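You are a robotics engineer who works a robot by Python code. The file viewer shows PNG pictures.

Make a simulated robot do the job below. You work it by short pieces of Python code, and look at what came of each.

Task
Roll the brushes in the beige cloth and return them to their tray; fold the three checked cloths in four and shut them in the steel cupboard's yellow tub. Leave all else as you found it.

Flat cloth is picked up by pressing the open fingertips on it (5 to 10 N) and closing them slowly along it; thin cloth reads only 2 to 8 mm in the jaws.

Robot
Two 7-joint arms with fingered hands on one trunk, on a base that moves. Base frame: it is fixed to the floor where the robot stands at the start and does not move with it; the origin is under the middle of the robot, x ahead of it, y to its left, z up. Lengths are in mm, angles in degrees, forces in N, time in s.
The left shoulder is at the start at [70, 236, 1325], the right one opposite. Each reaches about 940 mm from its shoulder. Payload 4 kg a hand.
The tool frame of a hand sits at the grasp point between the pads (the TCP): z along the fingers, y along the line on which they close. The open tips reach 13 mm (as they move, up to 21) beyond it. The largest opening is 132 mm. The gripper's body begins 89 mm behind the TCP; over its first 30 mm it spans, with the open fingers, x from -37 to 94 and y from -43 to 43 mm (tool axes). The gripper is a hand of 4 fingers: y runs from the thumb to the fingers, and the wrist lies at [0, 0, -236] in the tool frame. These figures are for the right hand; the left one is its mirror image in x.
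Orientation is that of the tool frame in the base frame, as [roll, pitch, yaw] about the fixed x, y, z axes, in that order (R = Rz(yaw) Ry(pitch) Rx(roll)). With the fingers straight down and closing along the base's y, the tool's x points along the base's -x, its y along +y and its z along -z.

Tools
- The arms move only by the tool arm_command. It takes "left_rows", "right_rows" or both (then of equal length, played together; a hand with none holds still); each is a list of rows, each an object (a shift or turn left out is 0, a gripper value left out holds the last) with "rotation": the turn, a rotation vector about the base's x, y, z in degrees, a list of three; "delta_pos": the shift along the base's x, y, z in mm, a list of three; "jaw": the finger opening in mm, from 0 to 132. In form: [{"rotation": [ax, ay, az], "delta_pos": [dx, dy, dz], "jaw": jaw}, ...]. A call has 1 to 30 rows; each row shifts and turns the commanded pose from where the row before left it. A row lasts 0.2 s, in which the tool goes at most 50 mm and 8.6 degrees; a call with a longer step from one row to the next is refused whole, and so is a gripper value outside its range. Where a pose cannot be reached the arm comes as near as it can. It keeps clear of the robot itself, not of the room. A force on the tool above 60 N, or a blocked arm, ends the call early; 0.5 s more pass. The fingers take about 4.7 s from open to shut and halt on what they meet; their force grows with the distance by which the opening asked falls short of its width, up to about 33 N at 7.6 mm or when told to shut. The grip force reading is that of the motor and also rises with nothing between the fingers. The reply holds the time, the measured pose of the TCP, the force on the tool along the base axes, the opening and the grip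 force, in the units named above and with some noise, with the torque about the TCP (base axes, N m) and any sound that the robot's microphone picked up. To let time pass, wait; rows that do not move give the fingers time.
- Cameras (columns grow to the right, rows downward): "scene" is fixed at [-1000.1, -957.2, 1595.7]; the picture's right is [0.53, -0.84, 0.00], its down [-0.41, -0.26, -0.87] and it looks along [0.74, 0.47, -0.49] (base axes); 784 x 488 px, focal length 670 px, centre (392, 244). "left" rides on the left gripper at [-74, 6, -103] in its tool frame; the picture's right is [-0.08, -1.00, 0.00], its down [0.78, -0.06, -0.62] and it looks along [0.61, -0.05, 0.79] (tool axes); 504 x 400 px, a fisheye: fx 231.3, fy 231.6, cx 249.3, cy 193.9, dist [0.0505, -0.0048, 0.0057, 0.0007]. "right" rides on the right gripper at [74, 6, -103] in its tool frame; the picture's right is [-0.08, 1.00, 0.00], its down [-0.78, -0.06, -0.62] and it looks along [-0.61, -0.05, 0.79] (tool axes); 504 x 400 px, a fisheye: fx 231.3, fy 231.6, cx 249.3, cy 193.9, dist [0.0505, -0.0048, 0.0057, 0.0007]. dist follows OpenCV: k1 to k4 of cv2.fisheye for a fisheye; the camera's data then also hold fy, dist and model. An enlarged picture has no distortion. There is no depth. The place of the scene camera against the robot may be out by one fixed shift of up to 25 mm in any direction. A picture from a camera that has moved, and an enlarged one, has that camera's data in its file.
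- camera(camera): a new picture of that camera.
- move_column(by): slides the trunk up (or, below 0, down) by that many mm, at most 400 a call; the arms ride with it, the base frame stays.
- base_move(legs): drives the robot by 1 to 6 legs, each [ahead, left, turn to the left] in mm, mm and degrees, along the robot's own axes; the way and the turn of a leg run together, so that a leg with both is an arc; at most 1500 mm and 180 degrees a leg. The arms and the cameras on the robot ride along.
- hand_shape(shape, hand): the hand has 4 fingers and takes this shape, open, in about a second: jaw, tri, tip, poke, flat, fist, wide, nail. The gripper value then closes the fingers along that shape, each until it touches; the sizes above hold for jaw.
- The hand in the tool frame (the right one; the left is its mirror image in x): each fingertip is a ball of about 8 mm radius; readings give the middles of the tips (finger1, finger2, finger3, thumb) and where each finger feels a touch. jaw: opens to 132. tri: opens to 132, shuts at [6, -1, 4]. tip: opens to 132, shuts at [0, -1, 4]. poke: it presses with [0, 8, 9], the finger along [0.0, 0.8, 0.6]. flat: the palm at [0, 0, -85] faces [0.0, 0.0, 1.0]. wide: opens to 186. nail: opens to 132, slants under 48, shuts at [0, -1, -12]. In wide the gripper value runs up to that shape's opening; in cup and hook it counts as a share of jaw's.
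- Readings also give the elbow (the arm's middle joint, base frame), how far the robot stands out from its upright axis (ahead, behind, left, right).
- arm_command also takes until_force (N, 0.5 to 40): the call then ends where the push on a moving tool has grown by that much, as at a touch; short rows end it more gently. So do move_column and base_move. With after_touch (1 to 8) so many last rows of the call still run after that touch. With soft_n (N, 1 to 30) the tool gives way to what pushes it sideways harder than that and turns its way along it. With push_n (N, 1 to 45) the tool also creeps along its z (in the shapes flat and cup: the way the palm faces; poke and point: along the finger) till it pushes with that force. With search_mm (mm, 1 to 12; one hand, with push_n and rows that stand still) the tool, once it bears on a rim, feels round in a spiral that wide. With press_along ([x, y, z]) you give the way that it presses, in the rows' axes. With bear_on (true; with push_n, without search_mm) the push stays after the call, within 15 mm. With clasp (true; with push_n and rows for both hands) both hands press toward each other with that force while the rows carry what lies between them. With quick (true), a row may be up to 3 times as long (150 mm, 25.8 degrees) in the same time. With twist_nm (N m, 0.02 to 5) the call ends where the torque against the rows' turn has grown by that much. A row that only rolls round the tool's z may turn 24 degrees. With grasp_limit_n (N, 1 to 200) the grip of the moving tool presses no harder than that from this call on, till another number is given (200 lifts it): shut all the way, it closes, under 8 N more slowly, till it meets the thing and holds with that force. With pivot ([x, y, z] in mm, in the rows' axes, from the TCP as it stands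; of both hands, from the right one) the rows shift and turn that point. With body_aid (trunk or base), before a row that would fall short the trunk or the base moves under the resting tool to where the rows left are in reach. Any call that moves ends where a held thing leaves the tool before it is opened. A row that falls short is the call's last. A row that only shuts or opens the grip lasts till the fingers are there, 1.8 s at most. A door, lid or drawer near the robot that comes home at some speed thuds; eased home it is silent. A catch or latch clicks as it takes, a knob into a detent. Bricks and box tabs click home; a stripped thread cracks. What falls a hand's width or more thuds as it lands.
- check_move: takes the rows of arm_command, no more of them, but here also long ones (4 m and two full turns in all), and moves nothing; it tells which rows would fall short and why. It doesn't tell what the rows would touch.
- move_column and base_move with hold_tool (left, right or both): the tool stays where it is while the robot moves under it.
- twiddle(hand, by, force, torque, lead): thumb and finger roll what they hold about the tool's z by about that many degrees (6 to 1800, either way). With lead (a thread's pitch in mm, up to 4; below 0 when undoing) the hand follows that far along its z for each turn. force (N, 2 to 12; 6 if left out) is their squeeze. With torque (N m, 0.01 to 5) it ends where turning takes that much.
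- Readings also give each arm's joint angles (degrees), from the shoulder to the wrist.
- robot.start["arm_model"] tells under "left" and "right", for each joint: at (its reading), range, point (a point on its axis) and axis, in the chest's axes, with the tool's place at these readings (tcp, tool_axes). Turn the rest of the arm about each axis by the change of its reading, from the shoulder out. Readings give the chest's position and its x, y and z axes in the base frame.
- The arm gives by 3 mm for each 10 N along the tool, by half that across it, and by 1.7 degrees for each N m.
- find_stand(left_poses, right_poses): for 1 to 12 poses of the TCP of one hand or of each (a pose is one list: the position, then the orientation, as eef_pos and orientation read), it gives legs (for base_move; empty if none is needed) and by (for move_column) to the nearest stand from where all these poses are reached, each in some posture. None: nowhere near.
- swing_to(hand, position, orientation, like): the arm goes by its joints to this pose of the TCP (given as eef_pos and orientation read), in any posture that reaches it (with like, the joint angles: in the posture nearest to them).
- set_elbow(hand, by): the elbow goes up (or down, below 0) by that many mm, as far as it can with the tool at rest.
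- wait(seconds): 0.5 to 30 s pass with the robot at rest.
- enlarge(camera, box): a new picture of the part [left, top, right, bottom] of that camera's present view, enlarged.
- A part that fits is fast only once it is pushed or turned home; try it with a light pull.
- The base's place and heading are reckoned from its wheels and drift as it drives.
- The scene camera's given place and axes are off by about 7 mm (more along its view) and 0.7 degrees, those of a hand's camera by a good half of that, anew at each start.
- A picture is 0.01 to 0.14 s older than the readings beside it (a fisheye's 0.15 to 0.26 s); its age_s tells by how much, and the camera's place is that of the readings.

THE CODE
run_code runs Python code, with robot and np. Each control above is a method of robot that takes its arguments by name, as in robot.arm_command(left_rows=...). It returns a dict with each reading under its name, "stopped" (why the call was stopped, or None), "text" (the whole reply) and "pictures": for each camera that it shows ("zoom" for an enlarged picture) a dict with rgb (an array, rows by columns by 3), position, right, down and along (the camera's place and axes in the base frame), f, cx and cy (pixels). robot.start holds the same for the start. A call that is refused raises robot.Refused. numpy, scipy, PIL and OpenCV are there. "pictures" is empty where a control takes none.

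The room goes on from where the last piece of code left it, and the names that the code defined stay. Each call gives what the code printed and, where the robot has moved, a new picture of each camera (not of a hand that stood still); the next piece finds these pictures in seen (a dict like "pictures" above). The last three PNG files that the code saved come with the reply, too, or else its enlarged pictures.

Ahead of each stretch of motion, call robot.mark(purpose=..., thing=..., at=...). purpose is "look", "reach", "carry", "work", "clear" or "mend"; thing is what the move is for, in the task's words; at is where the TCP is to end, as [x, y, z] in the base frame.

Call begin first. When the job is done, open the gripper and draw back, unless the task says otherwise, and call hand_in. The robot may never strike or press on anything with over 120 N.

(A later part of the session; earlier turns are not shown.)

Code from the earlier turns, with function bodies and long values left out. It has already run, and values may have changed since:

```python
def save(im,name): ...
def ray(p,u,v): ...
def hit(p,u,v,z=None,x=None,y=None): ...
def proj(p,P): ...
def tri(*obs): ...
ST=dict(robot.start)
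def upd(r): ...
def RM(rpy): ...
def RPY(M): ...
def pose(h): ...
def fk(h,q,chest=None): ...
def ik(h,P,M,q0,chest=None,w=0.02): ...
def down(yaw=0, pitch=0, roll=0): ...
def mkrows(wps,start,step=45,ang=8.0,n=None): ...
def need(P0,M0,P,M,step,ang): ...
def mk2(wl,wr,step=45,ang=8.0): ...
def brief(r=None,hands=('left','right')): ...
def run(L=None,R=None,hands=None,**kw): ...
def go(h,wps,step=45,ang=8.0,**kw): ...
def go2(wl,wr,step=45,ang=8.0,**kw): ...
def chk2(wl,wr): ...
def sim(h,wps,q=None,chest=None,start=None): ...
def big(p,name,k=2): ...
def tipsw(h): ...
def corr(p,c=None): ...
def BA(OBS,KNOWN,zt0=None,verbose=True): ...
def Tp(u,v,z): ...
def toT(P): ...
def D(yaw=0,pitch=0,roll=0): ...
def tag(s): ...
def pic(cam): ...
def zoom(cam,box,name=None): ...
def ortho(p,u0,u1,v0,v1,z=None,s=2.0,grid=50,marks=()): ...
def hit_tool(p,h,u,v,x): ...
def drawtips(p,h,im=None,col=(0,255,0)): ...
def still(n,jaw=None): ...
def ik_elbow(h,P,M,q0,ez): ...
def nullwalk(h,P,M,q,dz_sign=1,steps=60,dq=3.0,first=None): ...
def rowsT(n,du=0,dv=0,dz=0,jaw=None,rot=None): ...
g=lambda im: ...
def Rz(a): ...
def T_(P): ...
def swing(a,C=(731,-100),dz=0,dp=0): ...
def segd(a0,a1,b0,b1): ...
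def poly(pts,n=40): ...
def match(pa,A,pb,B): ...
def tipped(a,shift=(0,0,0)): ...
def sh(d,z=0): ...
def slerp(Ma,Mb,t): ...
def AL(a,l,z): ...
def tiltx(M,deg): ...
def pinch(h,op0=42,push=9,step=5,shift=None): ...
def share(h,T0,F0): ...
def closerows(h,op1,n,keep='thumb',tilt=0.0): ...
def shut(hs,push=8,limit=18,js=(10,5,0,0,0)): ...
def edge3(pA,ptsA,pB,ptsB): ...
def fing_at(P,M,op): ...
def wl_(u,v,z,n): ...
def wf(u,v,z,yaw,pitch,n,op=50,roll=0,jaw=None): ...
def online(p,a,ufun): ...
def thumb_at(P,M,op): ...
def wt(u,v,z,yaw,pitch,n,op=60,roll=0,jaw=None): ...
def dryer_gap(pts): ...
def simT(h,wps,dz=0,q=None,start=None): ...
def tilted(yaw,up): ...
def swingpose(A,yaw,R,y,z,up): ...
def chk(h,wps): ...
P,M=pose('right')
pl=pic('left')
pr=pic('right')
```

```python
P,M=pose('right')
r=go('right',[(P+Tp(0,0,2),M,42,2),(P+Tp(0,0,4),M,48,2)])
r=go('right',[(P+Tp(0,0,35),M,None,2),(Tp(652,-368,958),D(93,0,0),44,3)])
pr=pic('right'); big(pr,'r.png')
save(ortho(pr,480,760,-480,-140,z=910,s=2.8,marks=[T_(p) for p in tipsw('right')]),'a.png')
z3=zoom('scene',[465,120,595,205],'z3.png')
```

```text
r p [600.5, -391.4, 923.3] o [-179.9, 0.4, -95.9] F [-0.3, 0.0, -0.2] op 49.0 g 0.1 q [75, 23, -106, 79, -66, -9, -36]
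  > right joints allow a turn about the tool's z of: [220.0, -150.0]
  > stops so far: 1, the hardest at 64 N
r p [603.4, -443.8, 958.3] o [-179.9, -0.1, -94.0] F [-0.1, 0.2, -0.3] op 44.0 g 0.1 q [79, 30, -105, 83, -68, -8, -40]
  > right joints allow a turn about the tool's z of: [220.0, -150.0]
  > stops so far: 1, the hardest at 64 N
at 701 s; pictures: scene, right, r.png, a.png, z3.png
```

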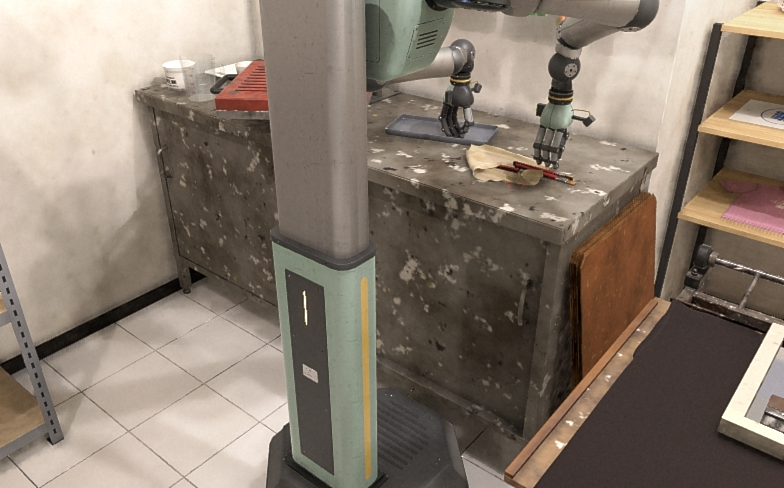

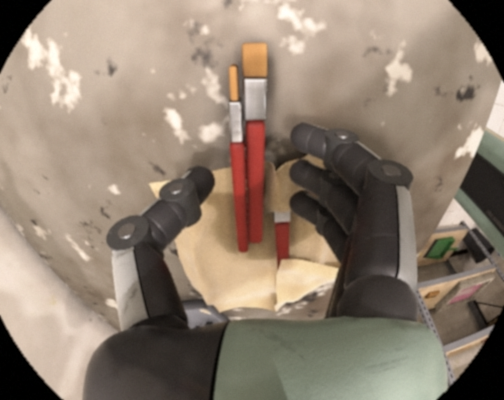

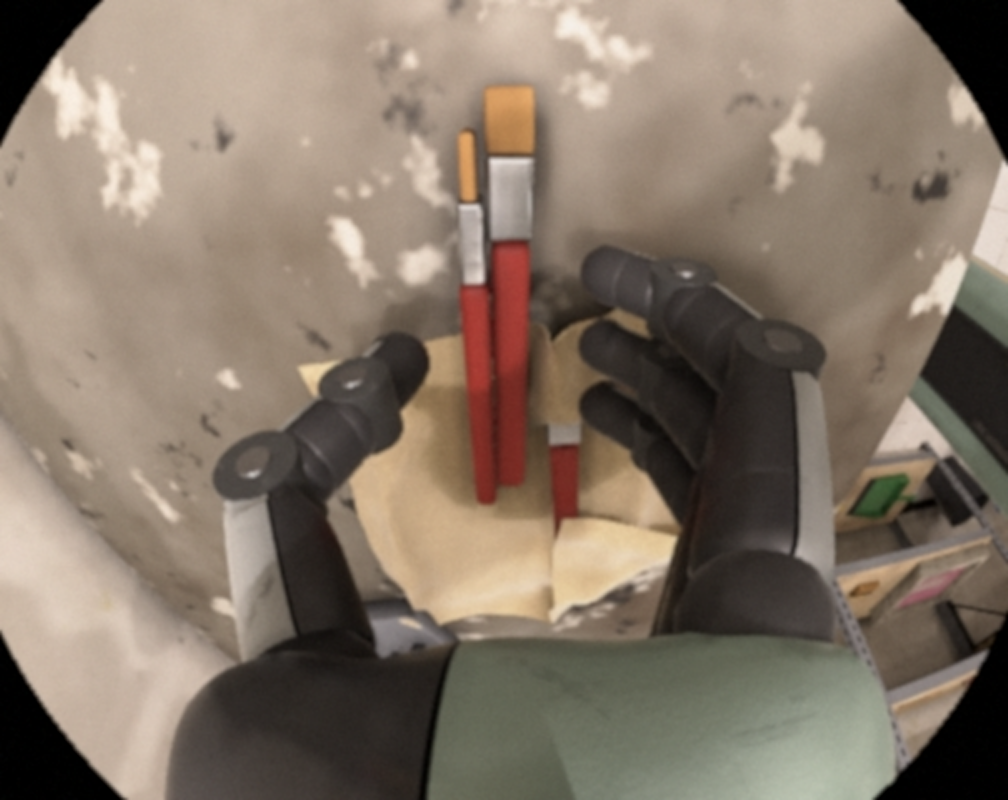

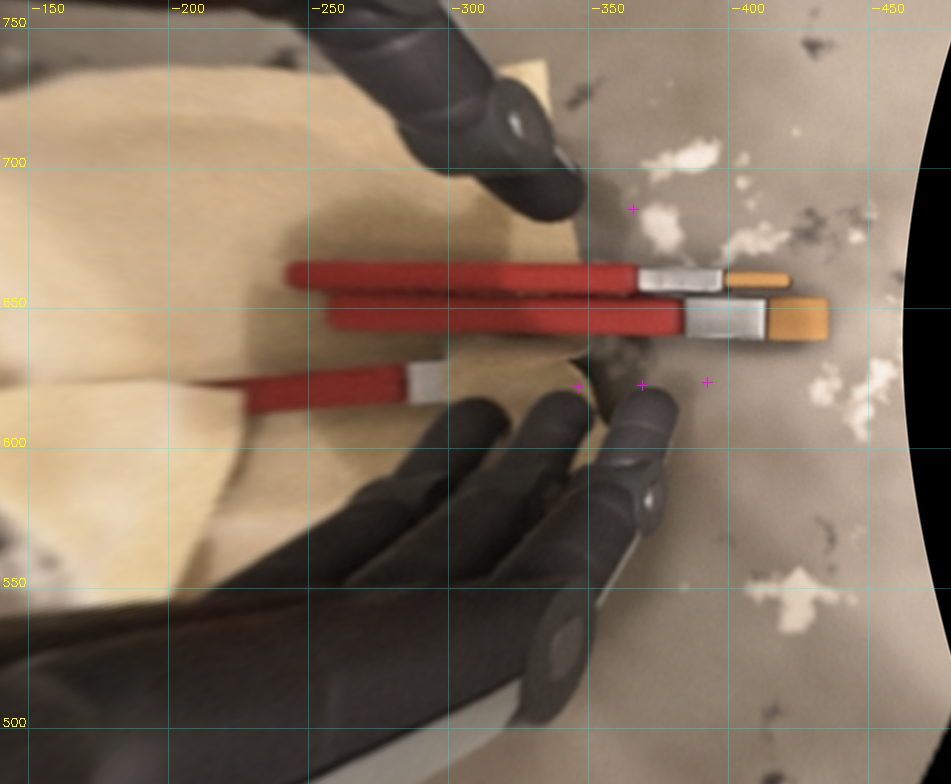

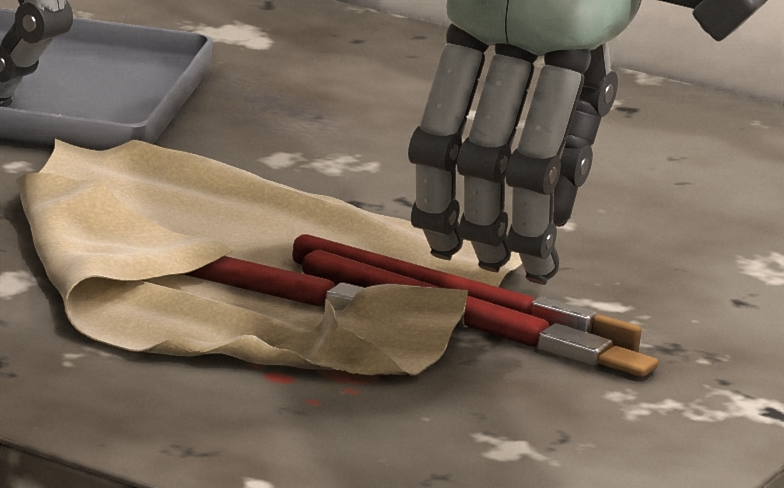

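```python
Mr=D(90,0,0)
r=go('right',[(Tp(653,-382,938),Mr,37,3),(Tp(653,-382,916.5),Mr,37,4)],until_force=4)
r=run(R=still(1,31)+still(3,0),grasp_limit_n=5)
print(T_(pose('right')[0]),ST.get('right_touch'))
P,M=pose('right')
r=go('right',[(P+Tp(8,-86,0.5),M,None,6)])
print(T_(pose('right')[0]),ST.get('right_touch'))
if T_(pose('right')[0])[1]<-460:
    P,M=pose('right')
    r=go('right',[(P,M,34,2),(P+Tp(0,0,1),M,37,1)])
    r=go('right',[(P+Tp(0,5,35),M,None,2),(Tp(622,-262,962),D(92,0,0),30,7)])
pr=pic('right'); big(pr,'r.png')
save(ortho(pr,500,760,-380,-100,z=910,s=3,marks=[T_(p) for p in tipsw('right')]),'a.png')
z3=zoom('scene',[465,120,625,220],'z3.png')
```

```text
r p [602.6, -457.5, 916.5] o [-180.0, 0.1, -96.7] F [-0.2, -0.3, 1.1] op 38.5 g 0.0 q [76, 30, -108, 78, -63, -7, -42]
  > right joints allow a turn about the tool's z of: [230.0, -150.0]
  > stops so far: 1, the hardest at 64 N
r p [602.8, -457.4, 916.8] o [-180.0, 0.1, -96.7] F [0.4, -0.4, 1.2] op 20.8 g 4.9 q [76, 30, -107, 78, -63, -7, -42]
  > right joints allow a turn about the tool's z of: [230.0, -150.0]
  > stops so far: 1, the hardest at 64 N
[ 653.4 -381.7  916.8] [[22.6, 11.5, 6.5], [0.0, 11.2, 6.0], [-23.8, 11.0, 7.0], [0.8, -14.3, 3.8]]
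r p [599.9, -544.5, 916.8] o [-180.0, 0.2, -96.7] F [-0.2, 0.9, 1.4] op 20.5 g 4.9 q [76, 38, -108, 76, -61, -4, -52]
  > right joints allow a turn about the tool's z of: [240.0, -140.0]
  > stops so far: 1, the hardest at 64 N
[ 661.  -468.5  916.8] [[23.0, 11.2, 6.0], [-0.3, 10.6, 7.4], [-22.4, 10.8, 5.8], [0.7, -14.3, 4.2]]
r p [599.8, -543.8, 917.8] o [-180.0, 0.1, -96.7] F [-0.1, 0.0, 0.3] op 36.0 g 0.1 q [76, 38, -108, 76, -61, -4, -51]
  > right joints allow a turn about the tool's z of: [240.0, -140.0]
  > stops so far: 1, the hardest at 64 N
r p [586.3, -335.6, 962.6] o [-179.9, 0.1, -94.8] F [0.0, -0.1, 0.4] op 30.8 g 0.1 q [78, 19, -104, 85, -71, -10, -27]
  > right joints allow a turn about the tool's z of: [200.0, -160.0]
  > stops so far: 1, the hardest at 64 N
at 712 s; pictures: scene, right, r.png, a.png, z3.png
```

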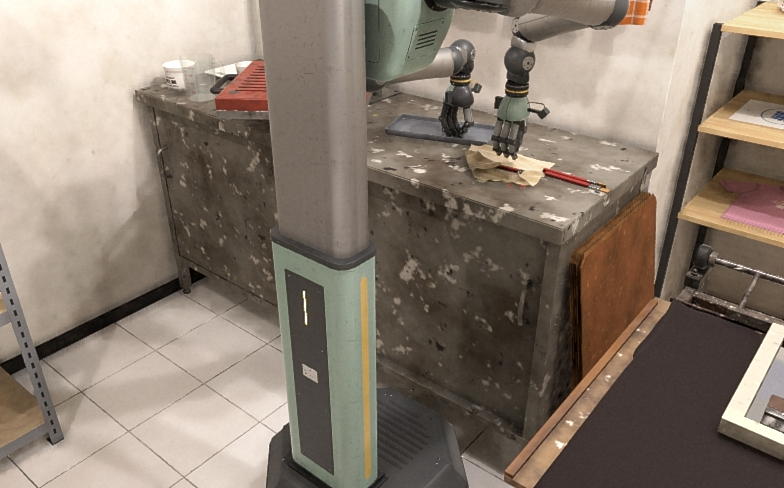

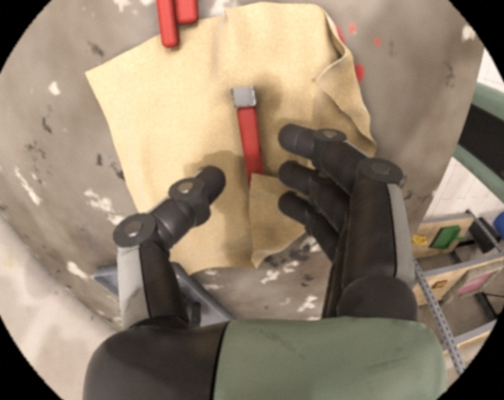

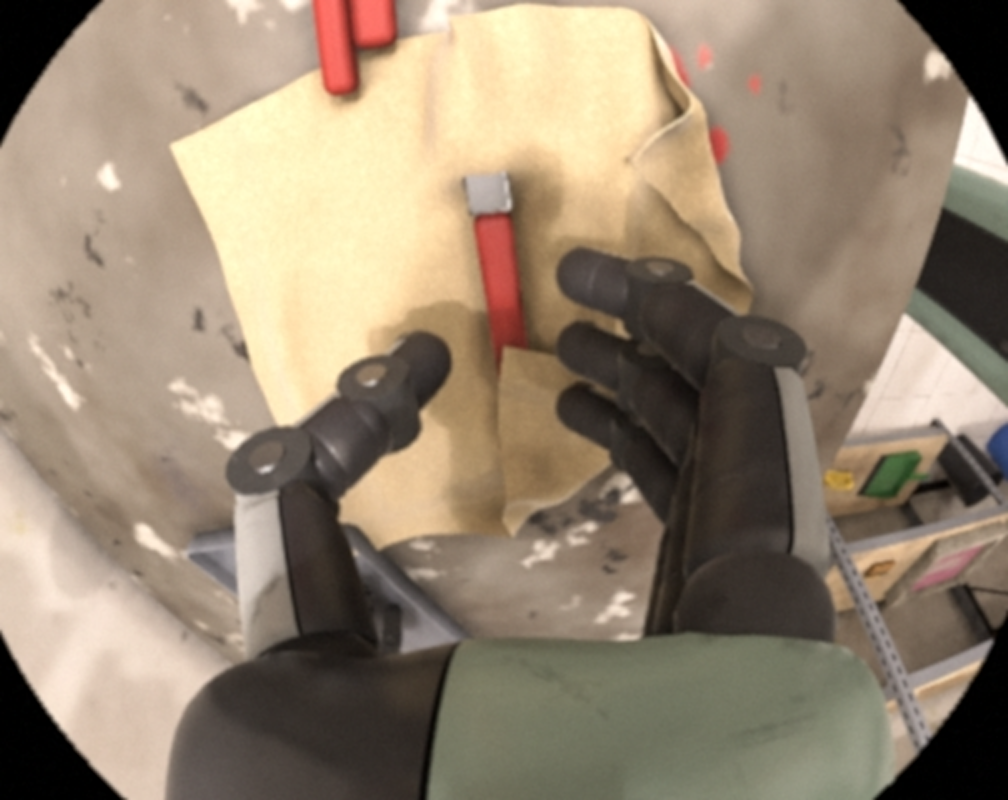

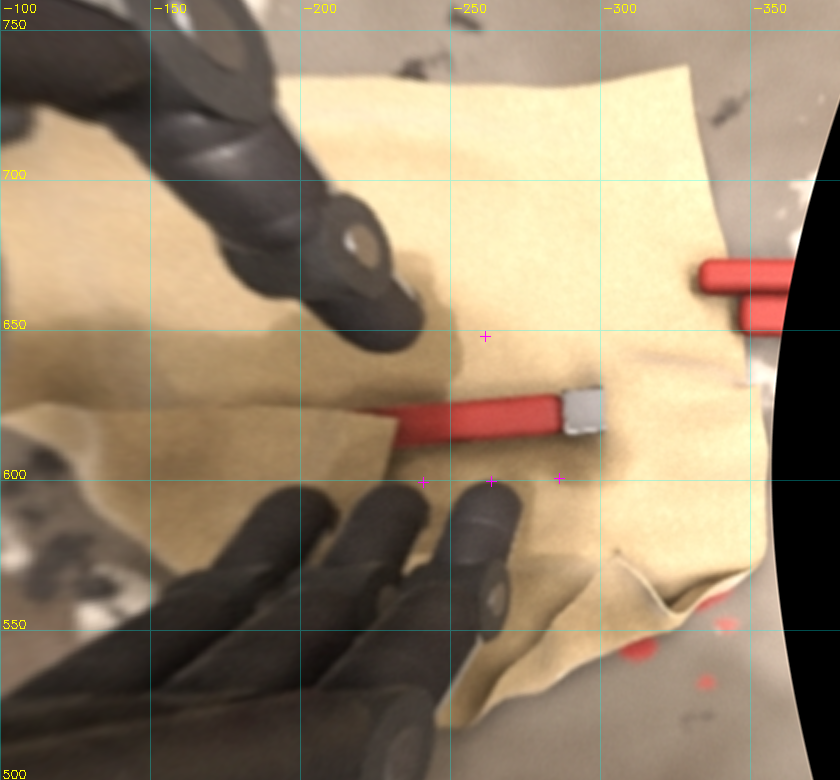

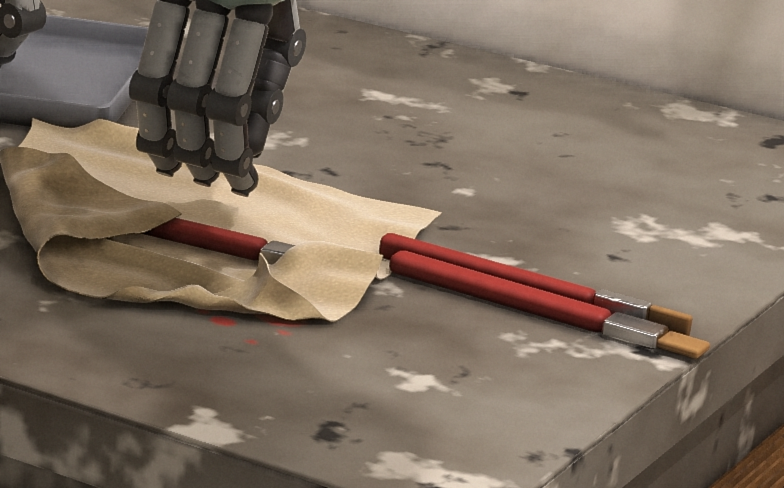

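```python
Mr=D(93,0,0)
robot.mark(purpose='mend',thing='beige cloth caught in the tray',at=Tp(655,-225,1050).tolist())
r=go('right',[(Tp(619.5,-263,936),Mr,26,3),(Tp(619.5,-263,916.5),Mr,26,4)],until_force=4)
r=run(R=still(1,19)+still(3,0),grasp_limit_n=20)
print(T_(pose('right')[0]),ST.get('right_touch'))
if ST['right_opening']>7:
    w=[(Tp(622,-260,935),Mr,None,2),(Tp(640,-235,985),Mr,None,5),(Tp(655,-222,1025),Mr,None,5)]
    r=chk('right',w)
    r=go('right',w,until_force=6); brief(None,['left'])
print(T_(pose('right')[0]),ST.get('right_touch'))
pl=pic('left'); pr=pic('right'); big(pr,'r.png')
z1=zoom('left',[300,90,500,290],'z1.png')
z3=zoom('scene',[440,90,580,180],'z3.png')
```

```text
STOPPED: stopped in row 7 (right hand): the force on the tool changed by as much as was asked; the commanded pose now lies on the row's line, as far along as the tool got
r p [582.5, -334.8, 917.0] o [-180.0, 0.1, -94.2] F [-0.3, -0.5, 2.2] op 25.8 g 0.1 q [74, 17, -106, 80, -67, -12, -31]
  > right joints allow a turn about the tool's z of: [210.0, -160.0]
  > stops so far: 1, the hardest at 64 N
  > stopped in row 7 (right hand): the force on the tool changed by as much as was asked; the commanded pose now lies on the row's line, as far along as the tool got
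r p [583.2, -334.9, 917.8] o [-180.0, 0.1, -94.3] F [0.1, 0.0, 1.5] op 16.5 g 20.0 q [74, 17, -106, 80, -67, -12, -31]
  > right joints allow a turn about the tool's z of: [210.0, -160.0]
  > stops so far: 1, the hardest at 64 N
[ 619.2 -262.4  917.8] [[22.9, 8.2, 5.0], [-0.3, 8.9, 4.8], [-23.4, 7.5, 5.0], [0.4, -6.9, 3.2]]
every row is in reach
right fingertips at the last pose, as now bent (base frame): [[608.0, -322.0, 1020.0], [610.0, -299.0, 1020.0], [611.0, -276.0, 1020.0], [636.0, -300.0, 1023.0]]
r p [623.9, -299.4, 1024.2] o [179.6, -0.2, -93.8] F [0.1, 0.1, -0.6] op 16.2 g 20.0 q [89, 11, -109, 79, -71, 3, -24]
  > right joints allow a turn about the tool's z of: [200.0, -170.0]
  > stops so far: 1, the hardest at 64 N
l p [732.5, -103.7, 918.4] o [-179.9, 0.0, 163.2] F [0.1, 1.5, 12.3] op 10.8 g 0.5 q [31, -4, -9, 61, 22, -93, 68]
[ 655.4 -222.3 1024.2] [[24.2, 8.3, 4.9], [-0.6, 7.4, 5.0], [-22.7, 8.0, 6.5], [0.8, -6.4, 4.2]]
at 723 s; pictures: scene, right, r.png, z1.png, z3.png
```

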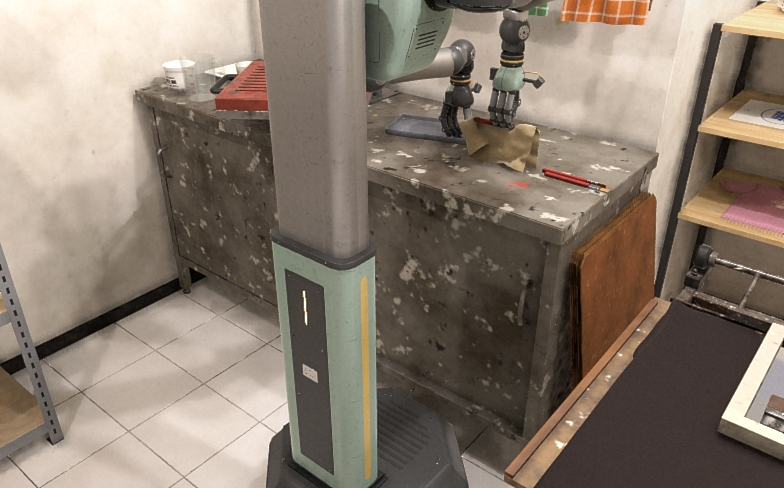

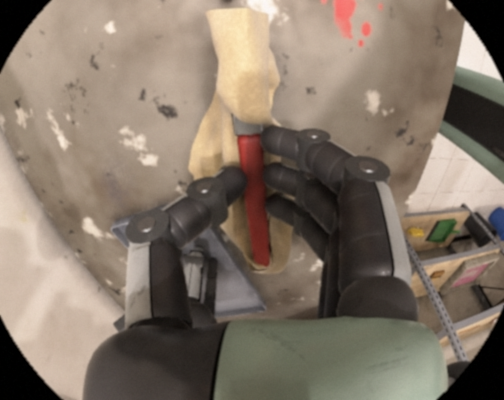

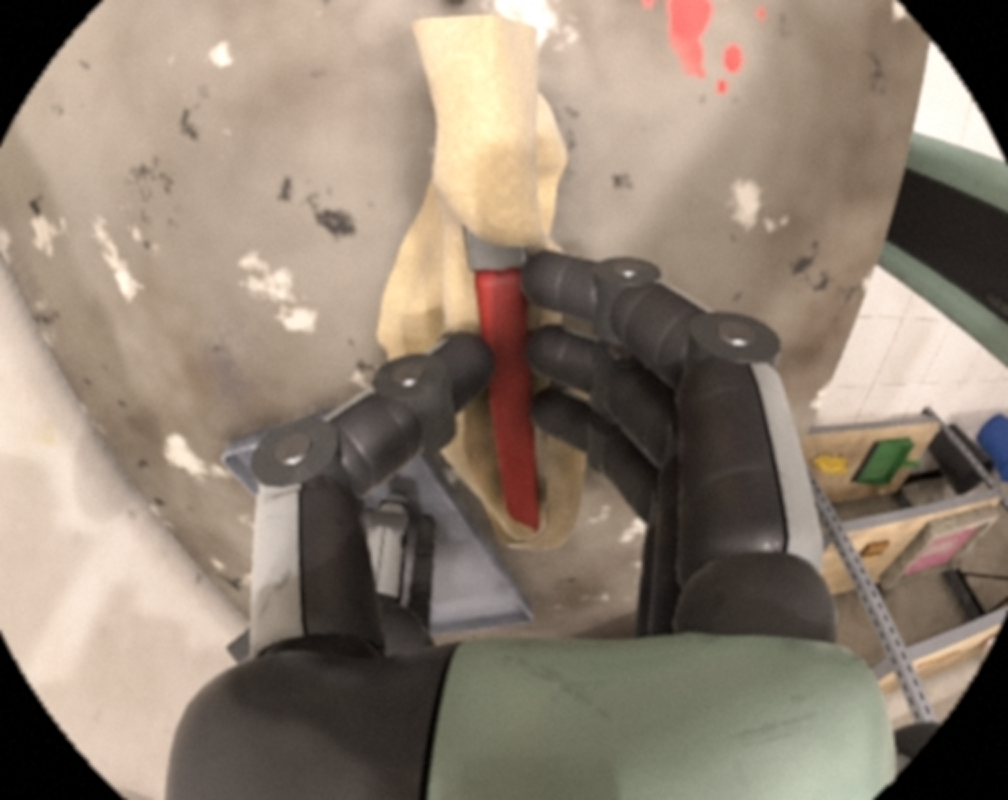

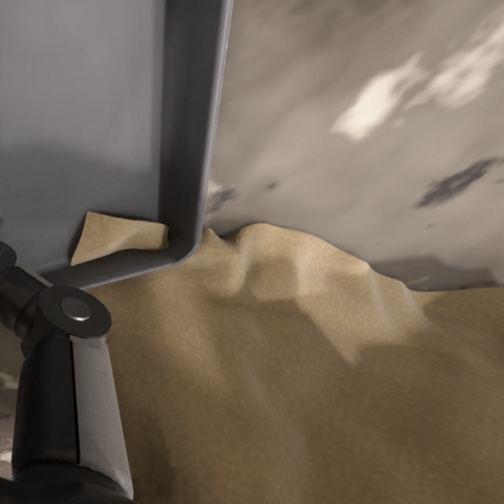

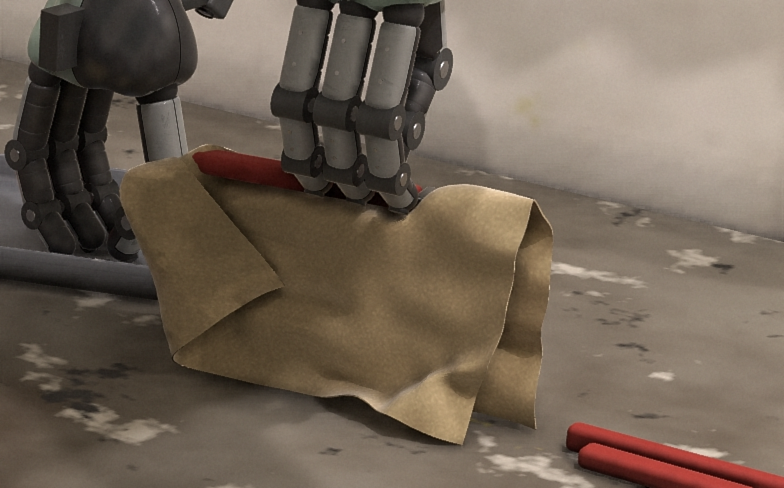

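```python
w=[(Tp(655,-222,1075),Mr,None,10)]
r=chk('right',w)
r=go('right',w,until_force=5); brief(None,['left'])
print(T_(pose('right')[0]),ST.get('right_touch'))
pl=pic('left'); pr=pic('right'); big(pr,'r.png')
z1=zoom('left',[300,90,500,290],'z1.png')
z3=zoom('scene',[440,80,580,170],'z3.png')
```

```text
every row is in reach
right fingertips at the last pose, as now bent (base frame): [[608.0, -322.0, 1071.0], [609.0, -299.0, 1071.0], [611.0, -276.0, 1070.0], [635.0, -300.0, 1074.0]]
STOPPED: stopped in row 4 (right hand): the held thing left the tool; the commanded pose is now the measured one
r p [624.3, -299.3, 1039.3] o [180.0, 0.1, -93.8] F [-0.3, 0.0, 0.0] op 0.0 g 15.2 q [93, 11, -112, 82, -69, 6, -22]
  > right joints allow a turn about the tool's z of: [200.0, -170.0]
  > stops so far: 1, the hardest at 64 N
  > stopped in row 4 (right hand): the held thing left the tool; the commanded pose is now the measured one
l p [732.6, -103.7, 918.4] o [-179.9, 0.0, 163.2] F [-0.5, 1.0, 13.0] op 10.8 g 0.3 q [31, -4, -9, 62, 22, -93, 69]
[ 655.7 -222.1 1039.3] [[24.2, 8.3, 4.9], [-0.6, 7.4, 5.0], [-22.7, 8.0, 6.5], [0.8, -6.4, 4.2]]
at 728 s; pictures: scene, right, r.png, z1.png, z3.png
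```

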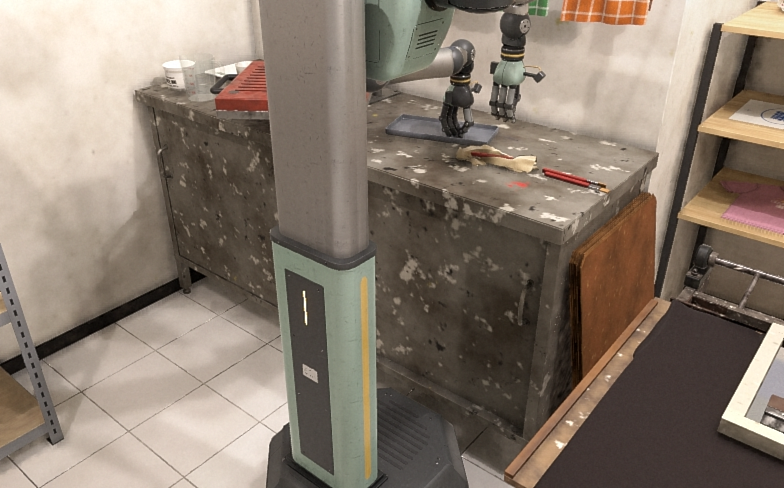

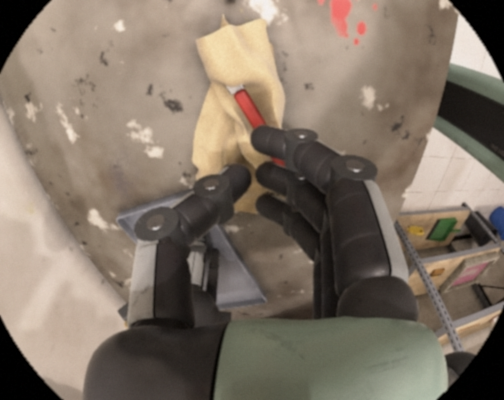

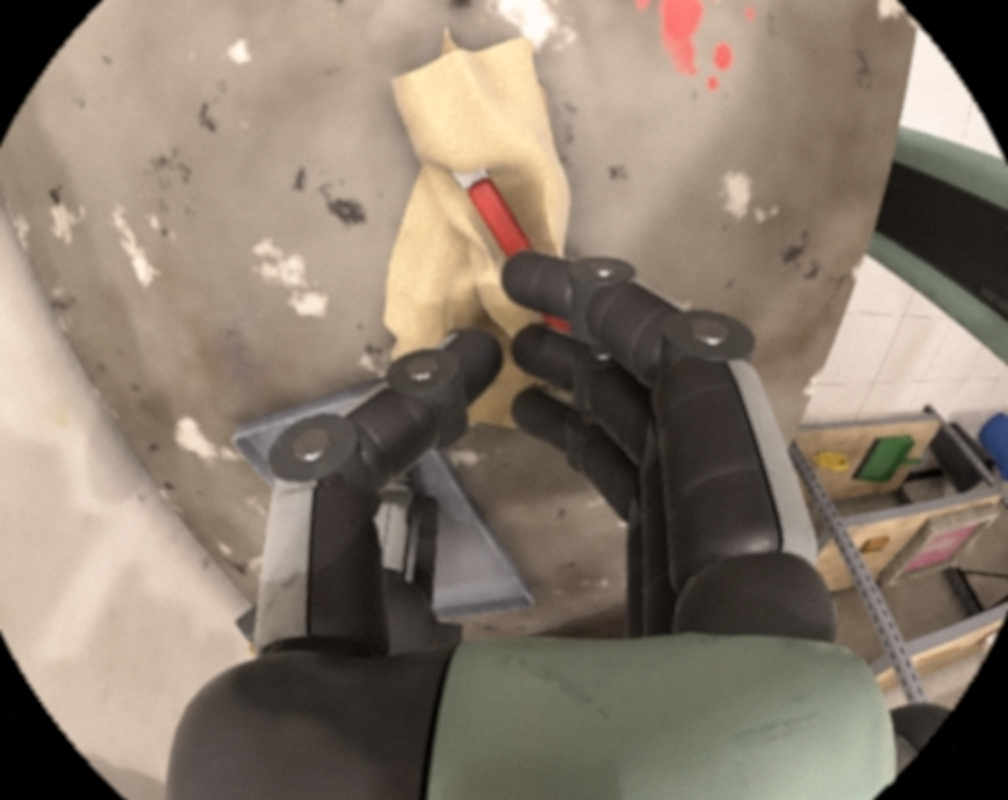

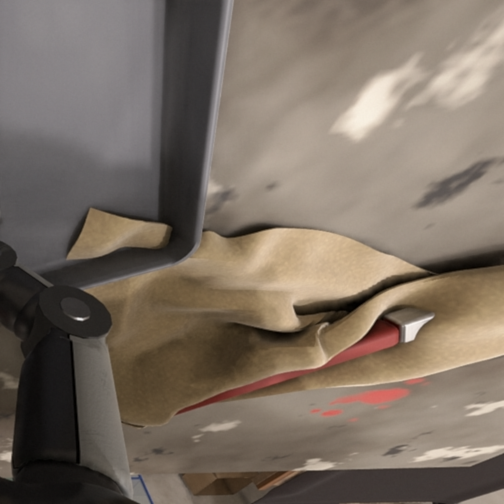

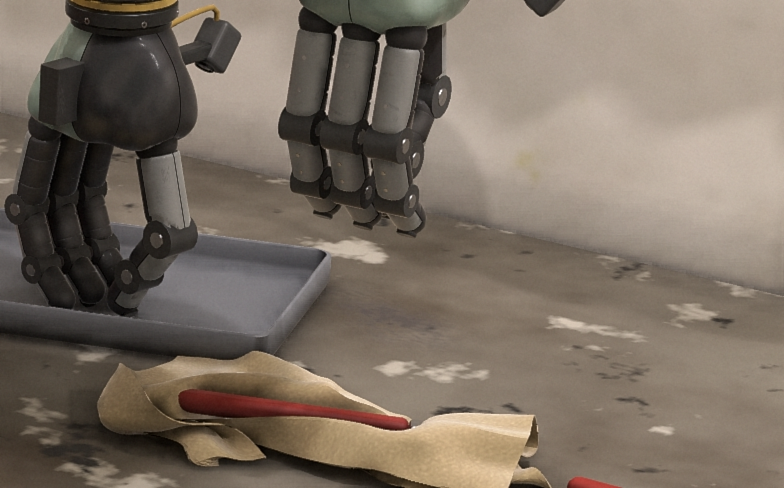

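```python
w=[(Tp(678,-175,975),D(95,2,2),40,8)]
r=chk('right',w)
r=go('right',w)
pl=pic('left'); pr=pic('right'); big(pr,'r.png')
save(ortho(pr,520,780,-330,-20,z=912,s=3,marks=[T_(p) for p in tipsw('right')]),'a.png')
z3=zoom('scene',[450,125,550,188],'z3.png')
```

```text
every row is in reach
right fingertips at the last pose, as now bent (base frame): [[644.0, -278.0, 969.0], [645.0, -255.0, 969.0], [647.0, -232.0, 971.0], [660.0, -256.0, 971.0]]
r p [651.9, -255.5, 975.4] o [-177.7, 1.9, -91.7] F [0.2, -0.2, 0.1] op 40.5 g 0.0 q [86, 2, -115, 67, -62, 4, -27]
  > right joints allow a turn about the tool's z of: [220.0, -160.0]
  > stops so far: 1, the hardest at 64 N
at 731 s; pictures: scene, right, r.png, a.png, z3.png
```

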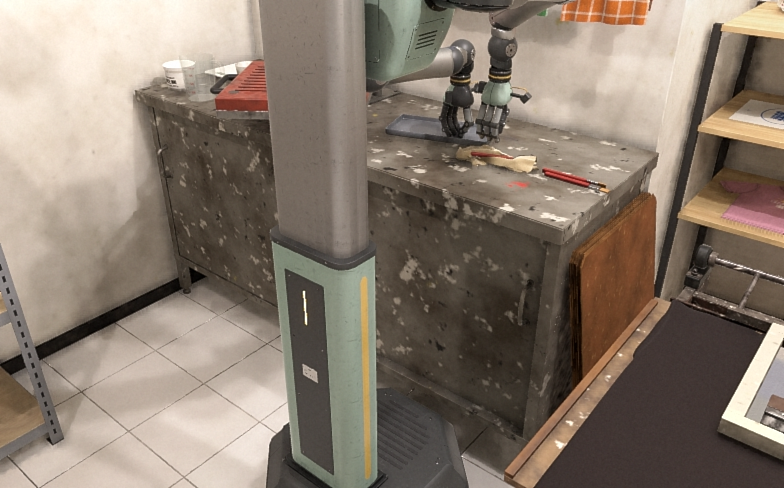

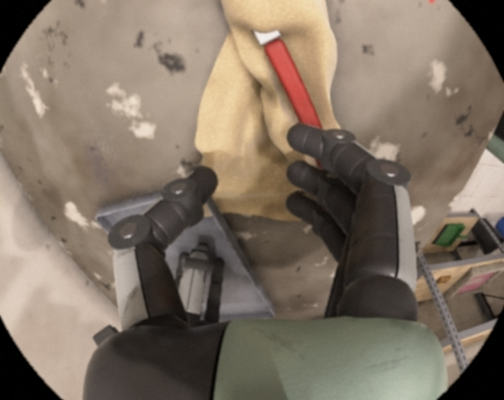

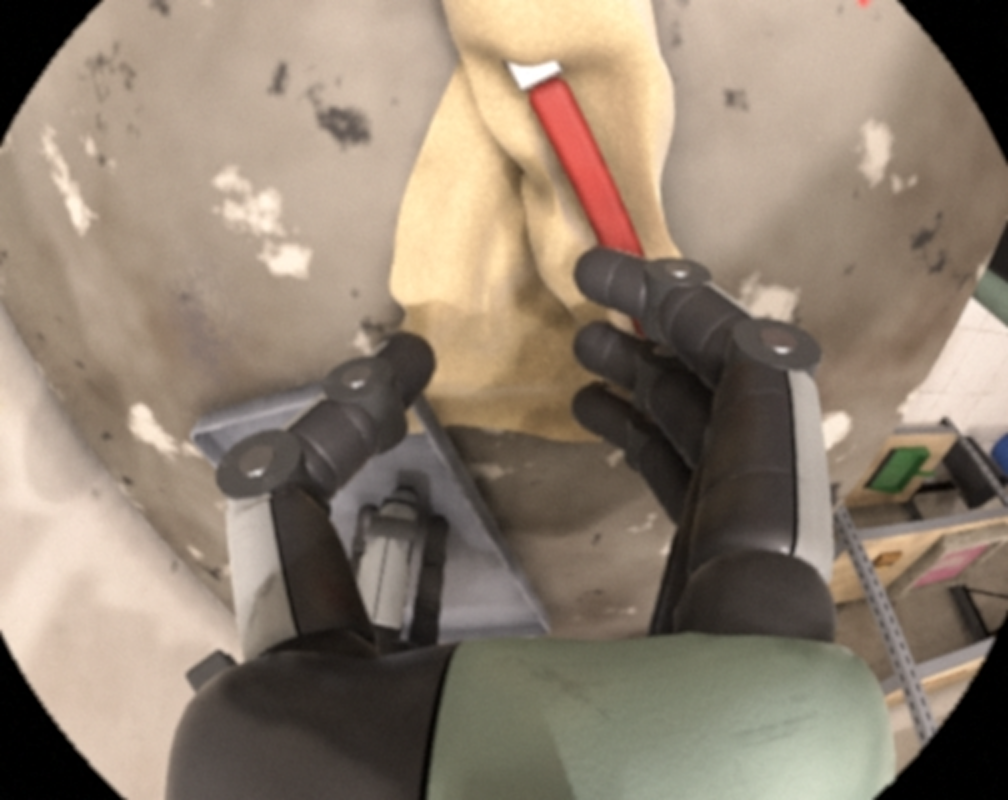

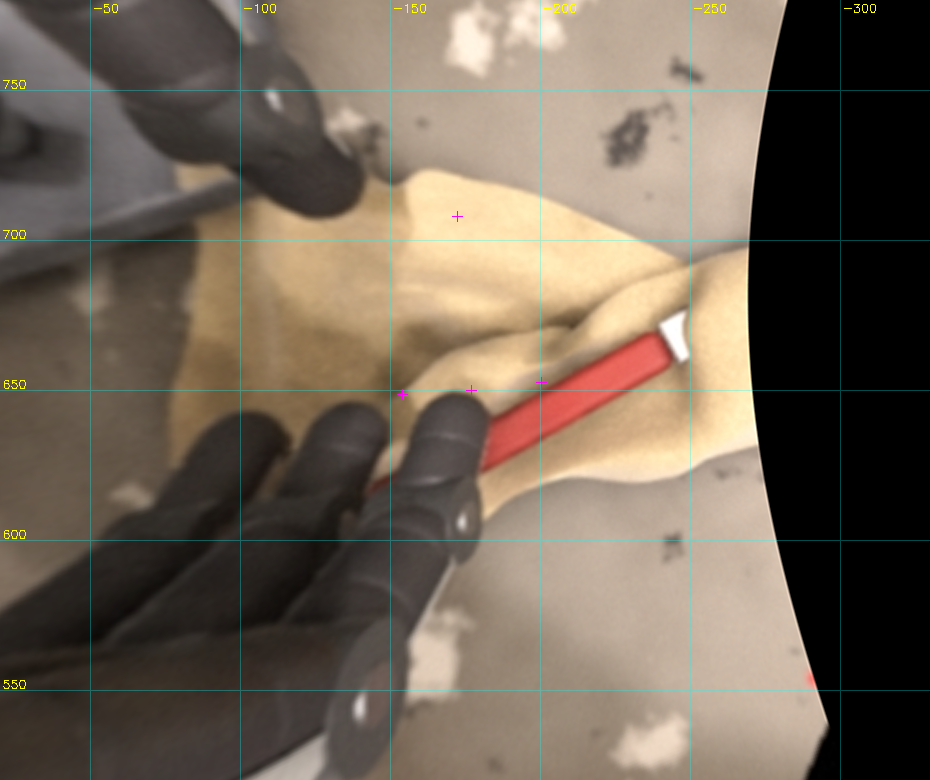

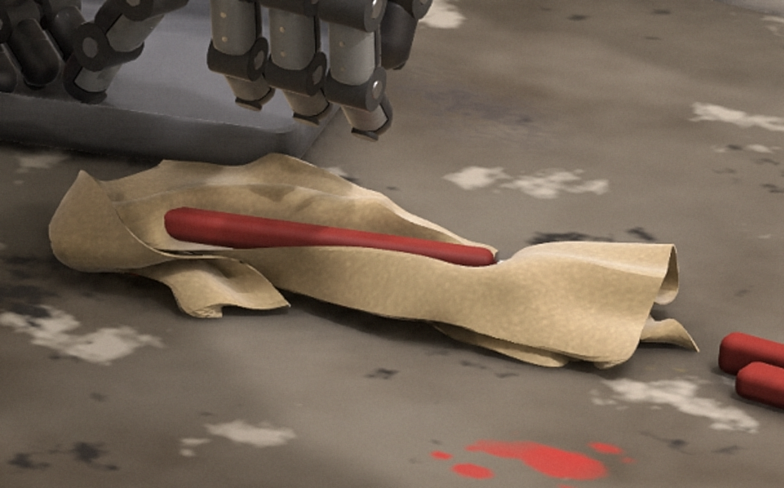

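```python
Mr=D(98,0,0)
r=go('right',[(Tp(683,-150,945),Mr,44,3),(Tp(683,-150,921),Mr,44,4)],until_force=5)
T0=np.array(ST['right_torque']);F0=np.array(ST['right_wrist_force'])
r=run(R=still(4),push_n=10)
print(T_(pose('right')[0]),share('right',T0,F0),[T_(p) for p in tipsw('right')])
r=run(R=closerows('right',14,8,keep=None),push_n=10,grasp_limit_n=22)
r=shut(['right'],push=7,limit=22)
P,M=pose('right')
r=go('right',[(P+Tp(0,0,20),M,None,3)],until_force=5); brief(None,['left'])
pl=pic('left'); pr=pic('right'); big(pr,'r.png')
z1=zoom('left',[300,90,500,290],'z1.png')
z3=zoom('scene',[450,115,550,178],'z3.png')
```

```text
r p [660.3, -231.0, 921.6] o [179.9, 0.2, -88.8] F [0.0, 0.1, 0.5] op 43.8 g 0.1 q [79, -10, -121, 47, -60, 11, -36]
  > right joints allow a turn about the tool's z of: [290.0, -150.0]
  > stops so far: 1, the hardest at 64 N
r p [660.6, -230.7, 917.6] o [179.8, -0.2, -88.9] F [-0.1, 0.1, 9.2] op 44.0 g 0.0 q [78, -11, -122, 45, -60, 12, -36]
  > right joints allow a turn about the tool's z of: [300.0, -150.0]
  > stops so far: 1, the hardest at 64 N
[ 683.5 -149.7  917.6] (np.float64(8.7), 'fingers', np.float64(6.4), 'thumb', np.float64(2.3)) [array([ 657. , -176.3,  912.9]), array([ 653.3, -153.9,  913.4]), array([ 651.9, -130.8,  912.6]), array([ 714. , -144.9,  914.2])]
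r p [661.3, -230.4, 915.9] o [-179.9, 0.0, -88.8] F [0.2, 0.3, 13.5] op 12.8 g 0.2 q [78, -11, -122, 44, -60, 11, -36]
  > right joints allow a turn about the tool's z of: [300.0, -150.0]
  > stops so far: 1, the hardest at 64 N
r p [661.2, -230.7, 915.9] o [-180.0, 0.0, -88.8] F [0.7, -0.6, 8.8] op 2.5 g 21.5 q [78, -10, -122, 45, -60, 11, -36]
  > right joints allow a turn about the tool's z of: [300.0, -150.0]
  > stops so far: 1, the hardest at 64 N
STOPPED: stopped in row 3 (right hand): the held thing left the tool; the commanded pose is now the measured one
r p [660.2, -231.5, 930.6] o [-180.0, 0.0, -88.8] F [-0.1, 0.2, -0.3] op 0.0 g 22.2 q [80, -9, -120, 49, -61, 10, -35]
  > right joints allow a turn about the tool's z of: [290.0, -160.0]
  > stops so far: 1, the hardest at 64 N
  > stopped in row 3 (right hand): the held thing left the tool; the commanded pose is now the measured one
l p [732.5, -103.6, 918.4] o [-179.9, 0.0, 163.2] F [0.3, 0.6, 11.9] op 10.8 g 0.7 q [31, -4, -9, 62, 22, -93, 69]
at 742 s; pictures: scene, right, r.png, z1.png, z3.png
```

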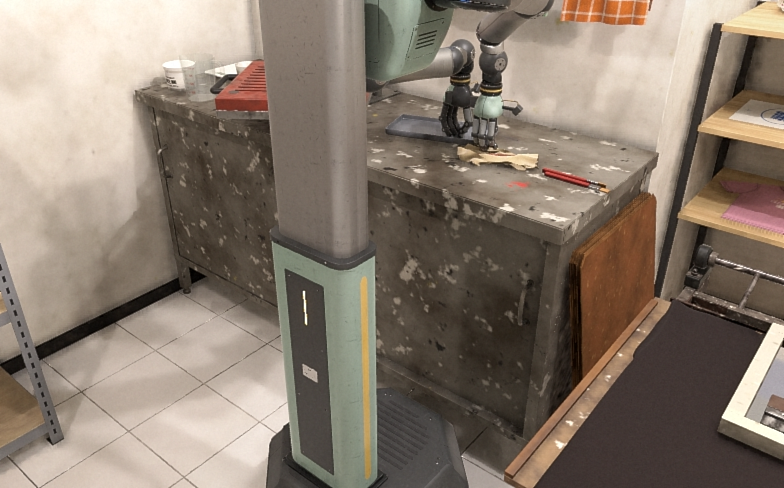

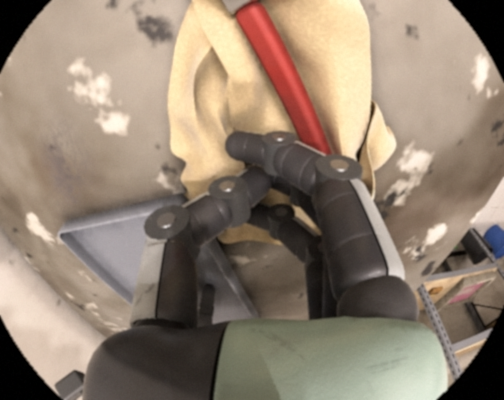

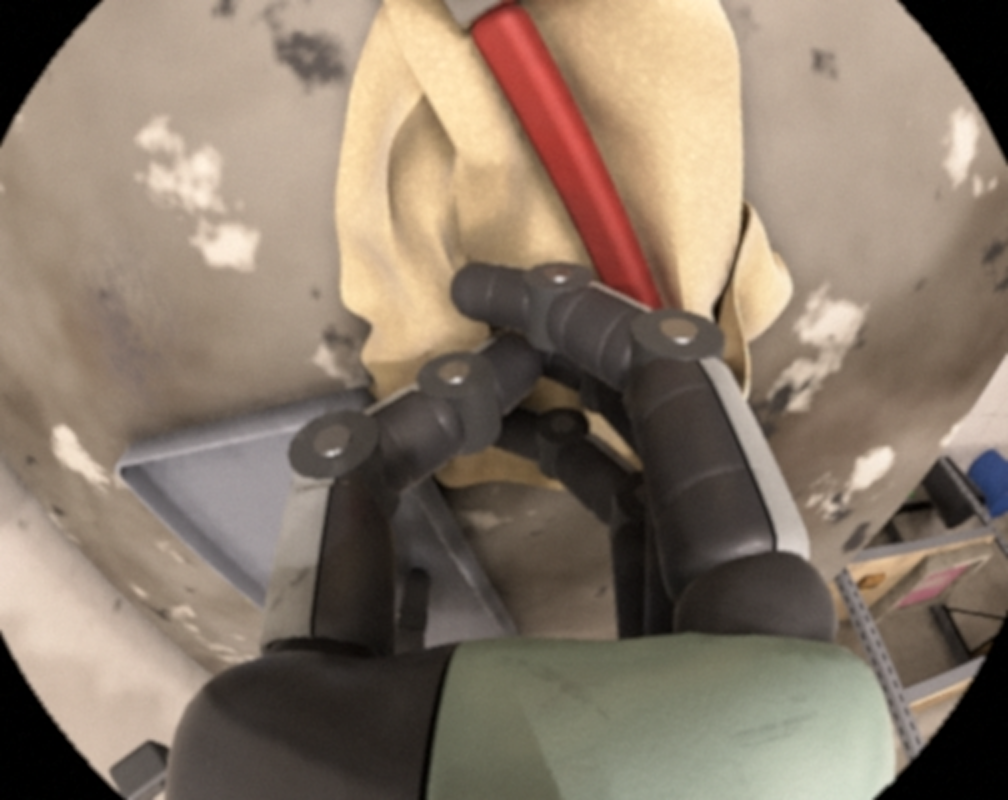

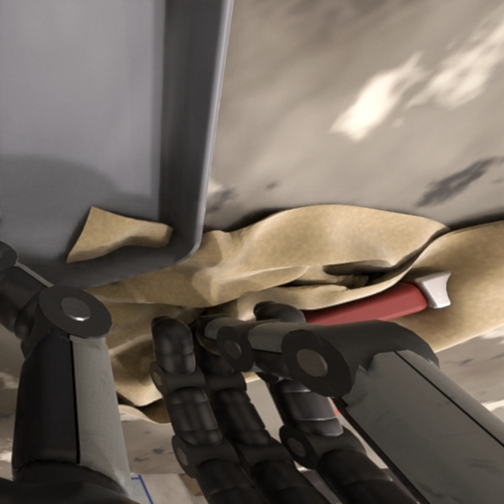

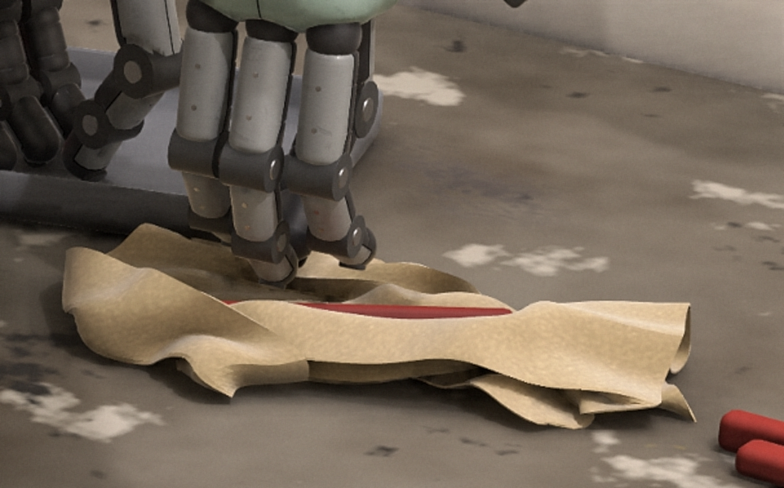

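```python
w=[(Tp(690,-160,945),D(95,1,0),20,6),(Tp(702,-172,942),D(92,1,0),40,4)]
r=chk('right',w+[(Tp(702,-172,914),D(92,1,0),40)])
r=go('right',w)
pl=pic('left'); pr=pic('right'); big(pr,'r.png')
save(ortho(pr,560,780,-270,-40,z=908,s=3.5,marks=[T_(p) for p in tipsw('right')]),'a.png')
z3=zoom('scene',[450,115,550,178],'z3.png')
```

```text
every row is in reach
right fingertips at the last pose, as now bent (base frame): [[679.0, -278.0, 914.0], [664.0, -254.0, 908.0], [682.0, -232.0, 914.0], [675.0, -255.0, 915.0]]
r p [675.9, -255.0, 942.2] o [-179.1, -0.2, -94.7] F [-0.1, 0.1, -0.1] op 39.0 g 0.0 q [81, -6, -119, 49, -62, 9, -32]
  > right joints allow a turn about the tool's z of: [310.0, -160.0]
  > stops so far: 1, the hardest at 64 N
at 744 s; pictures: scene, right, r.png, a.png, z3.png
```

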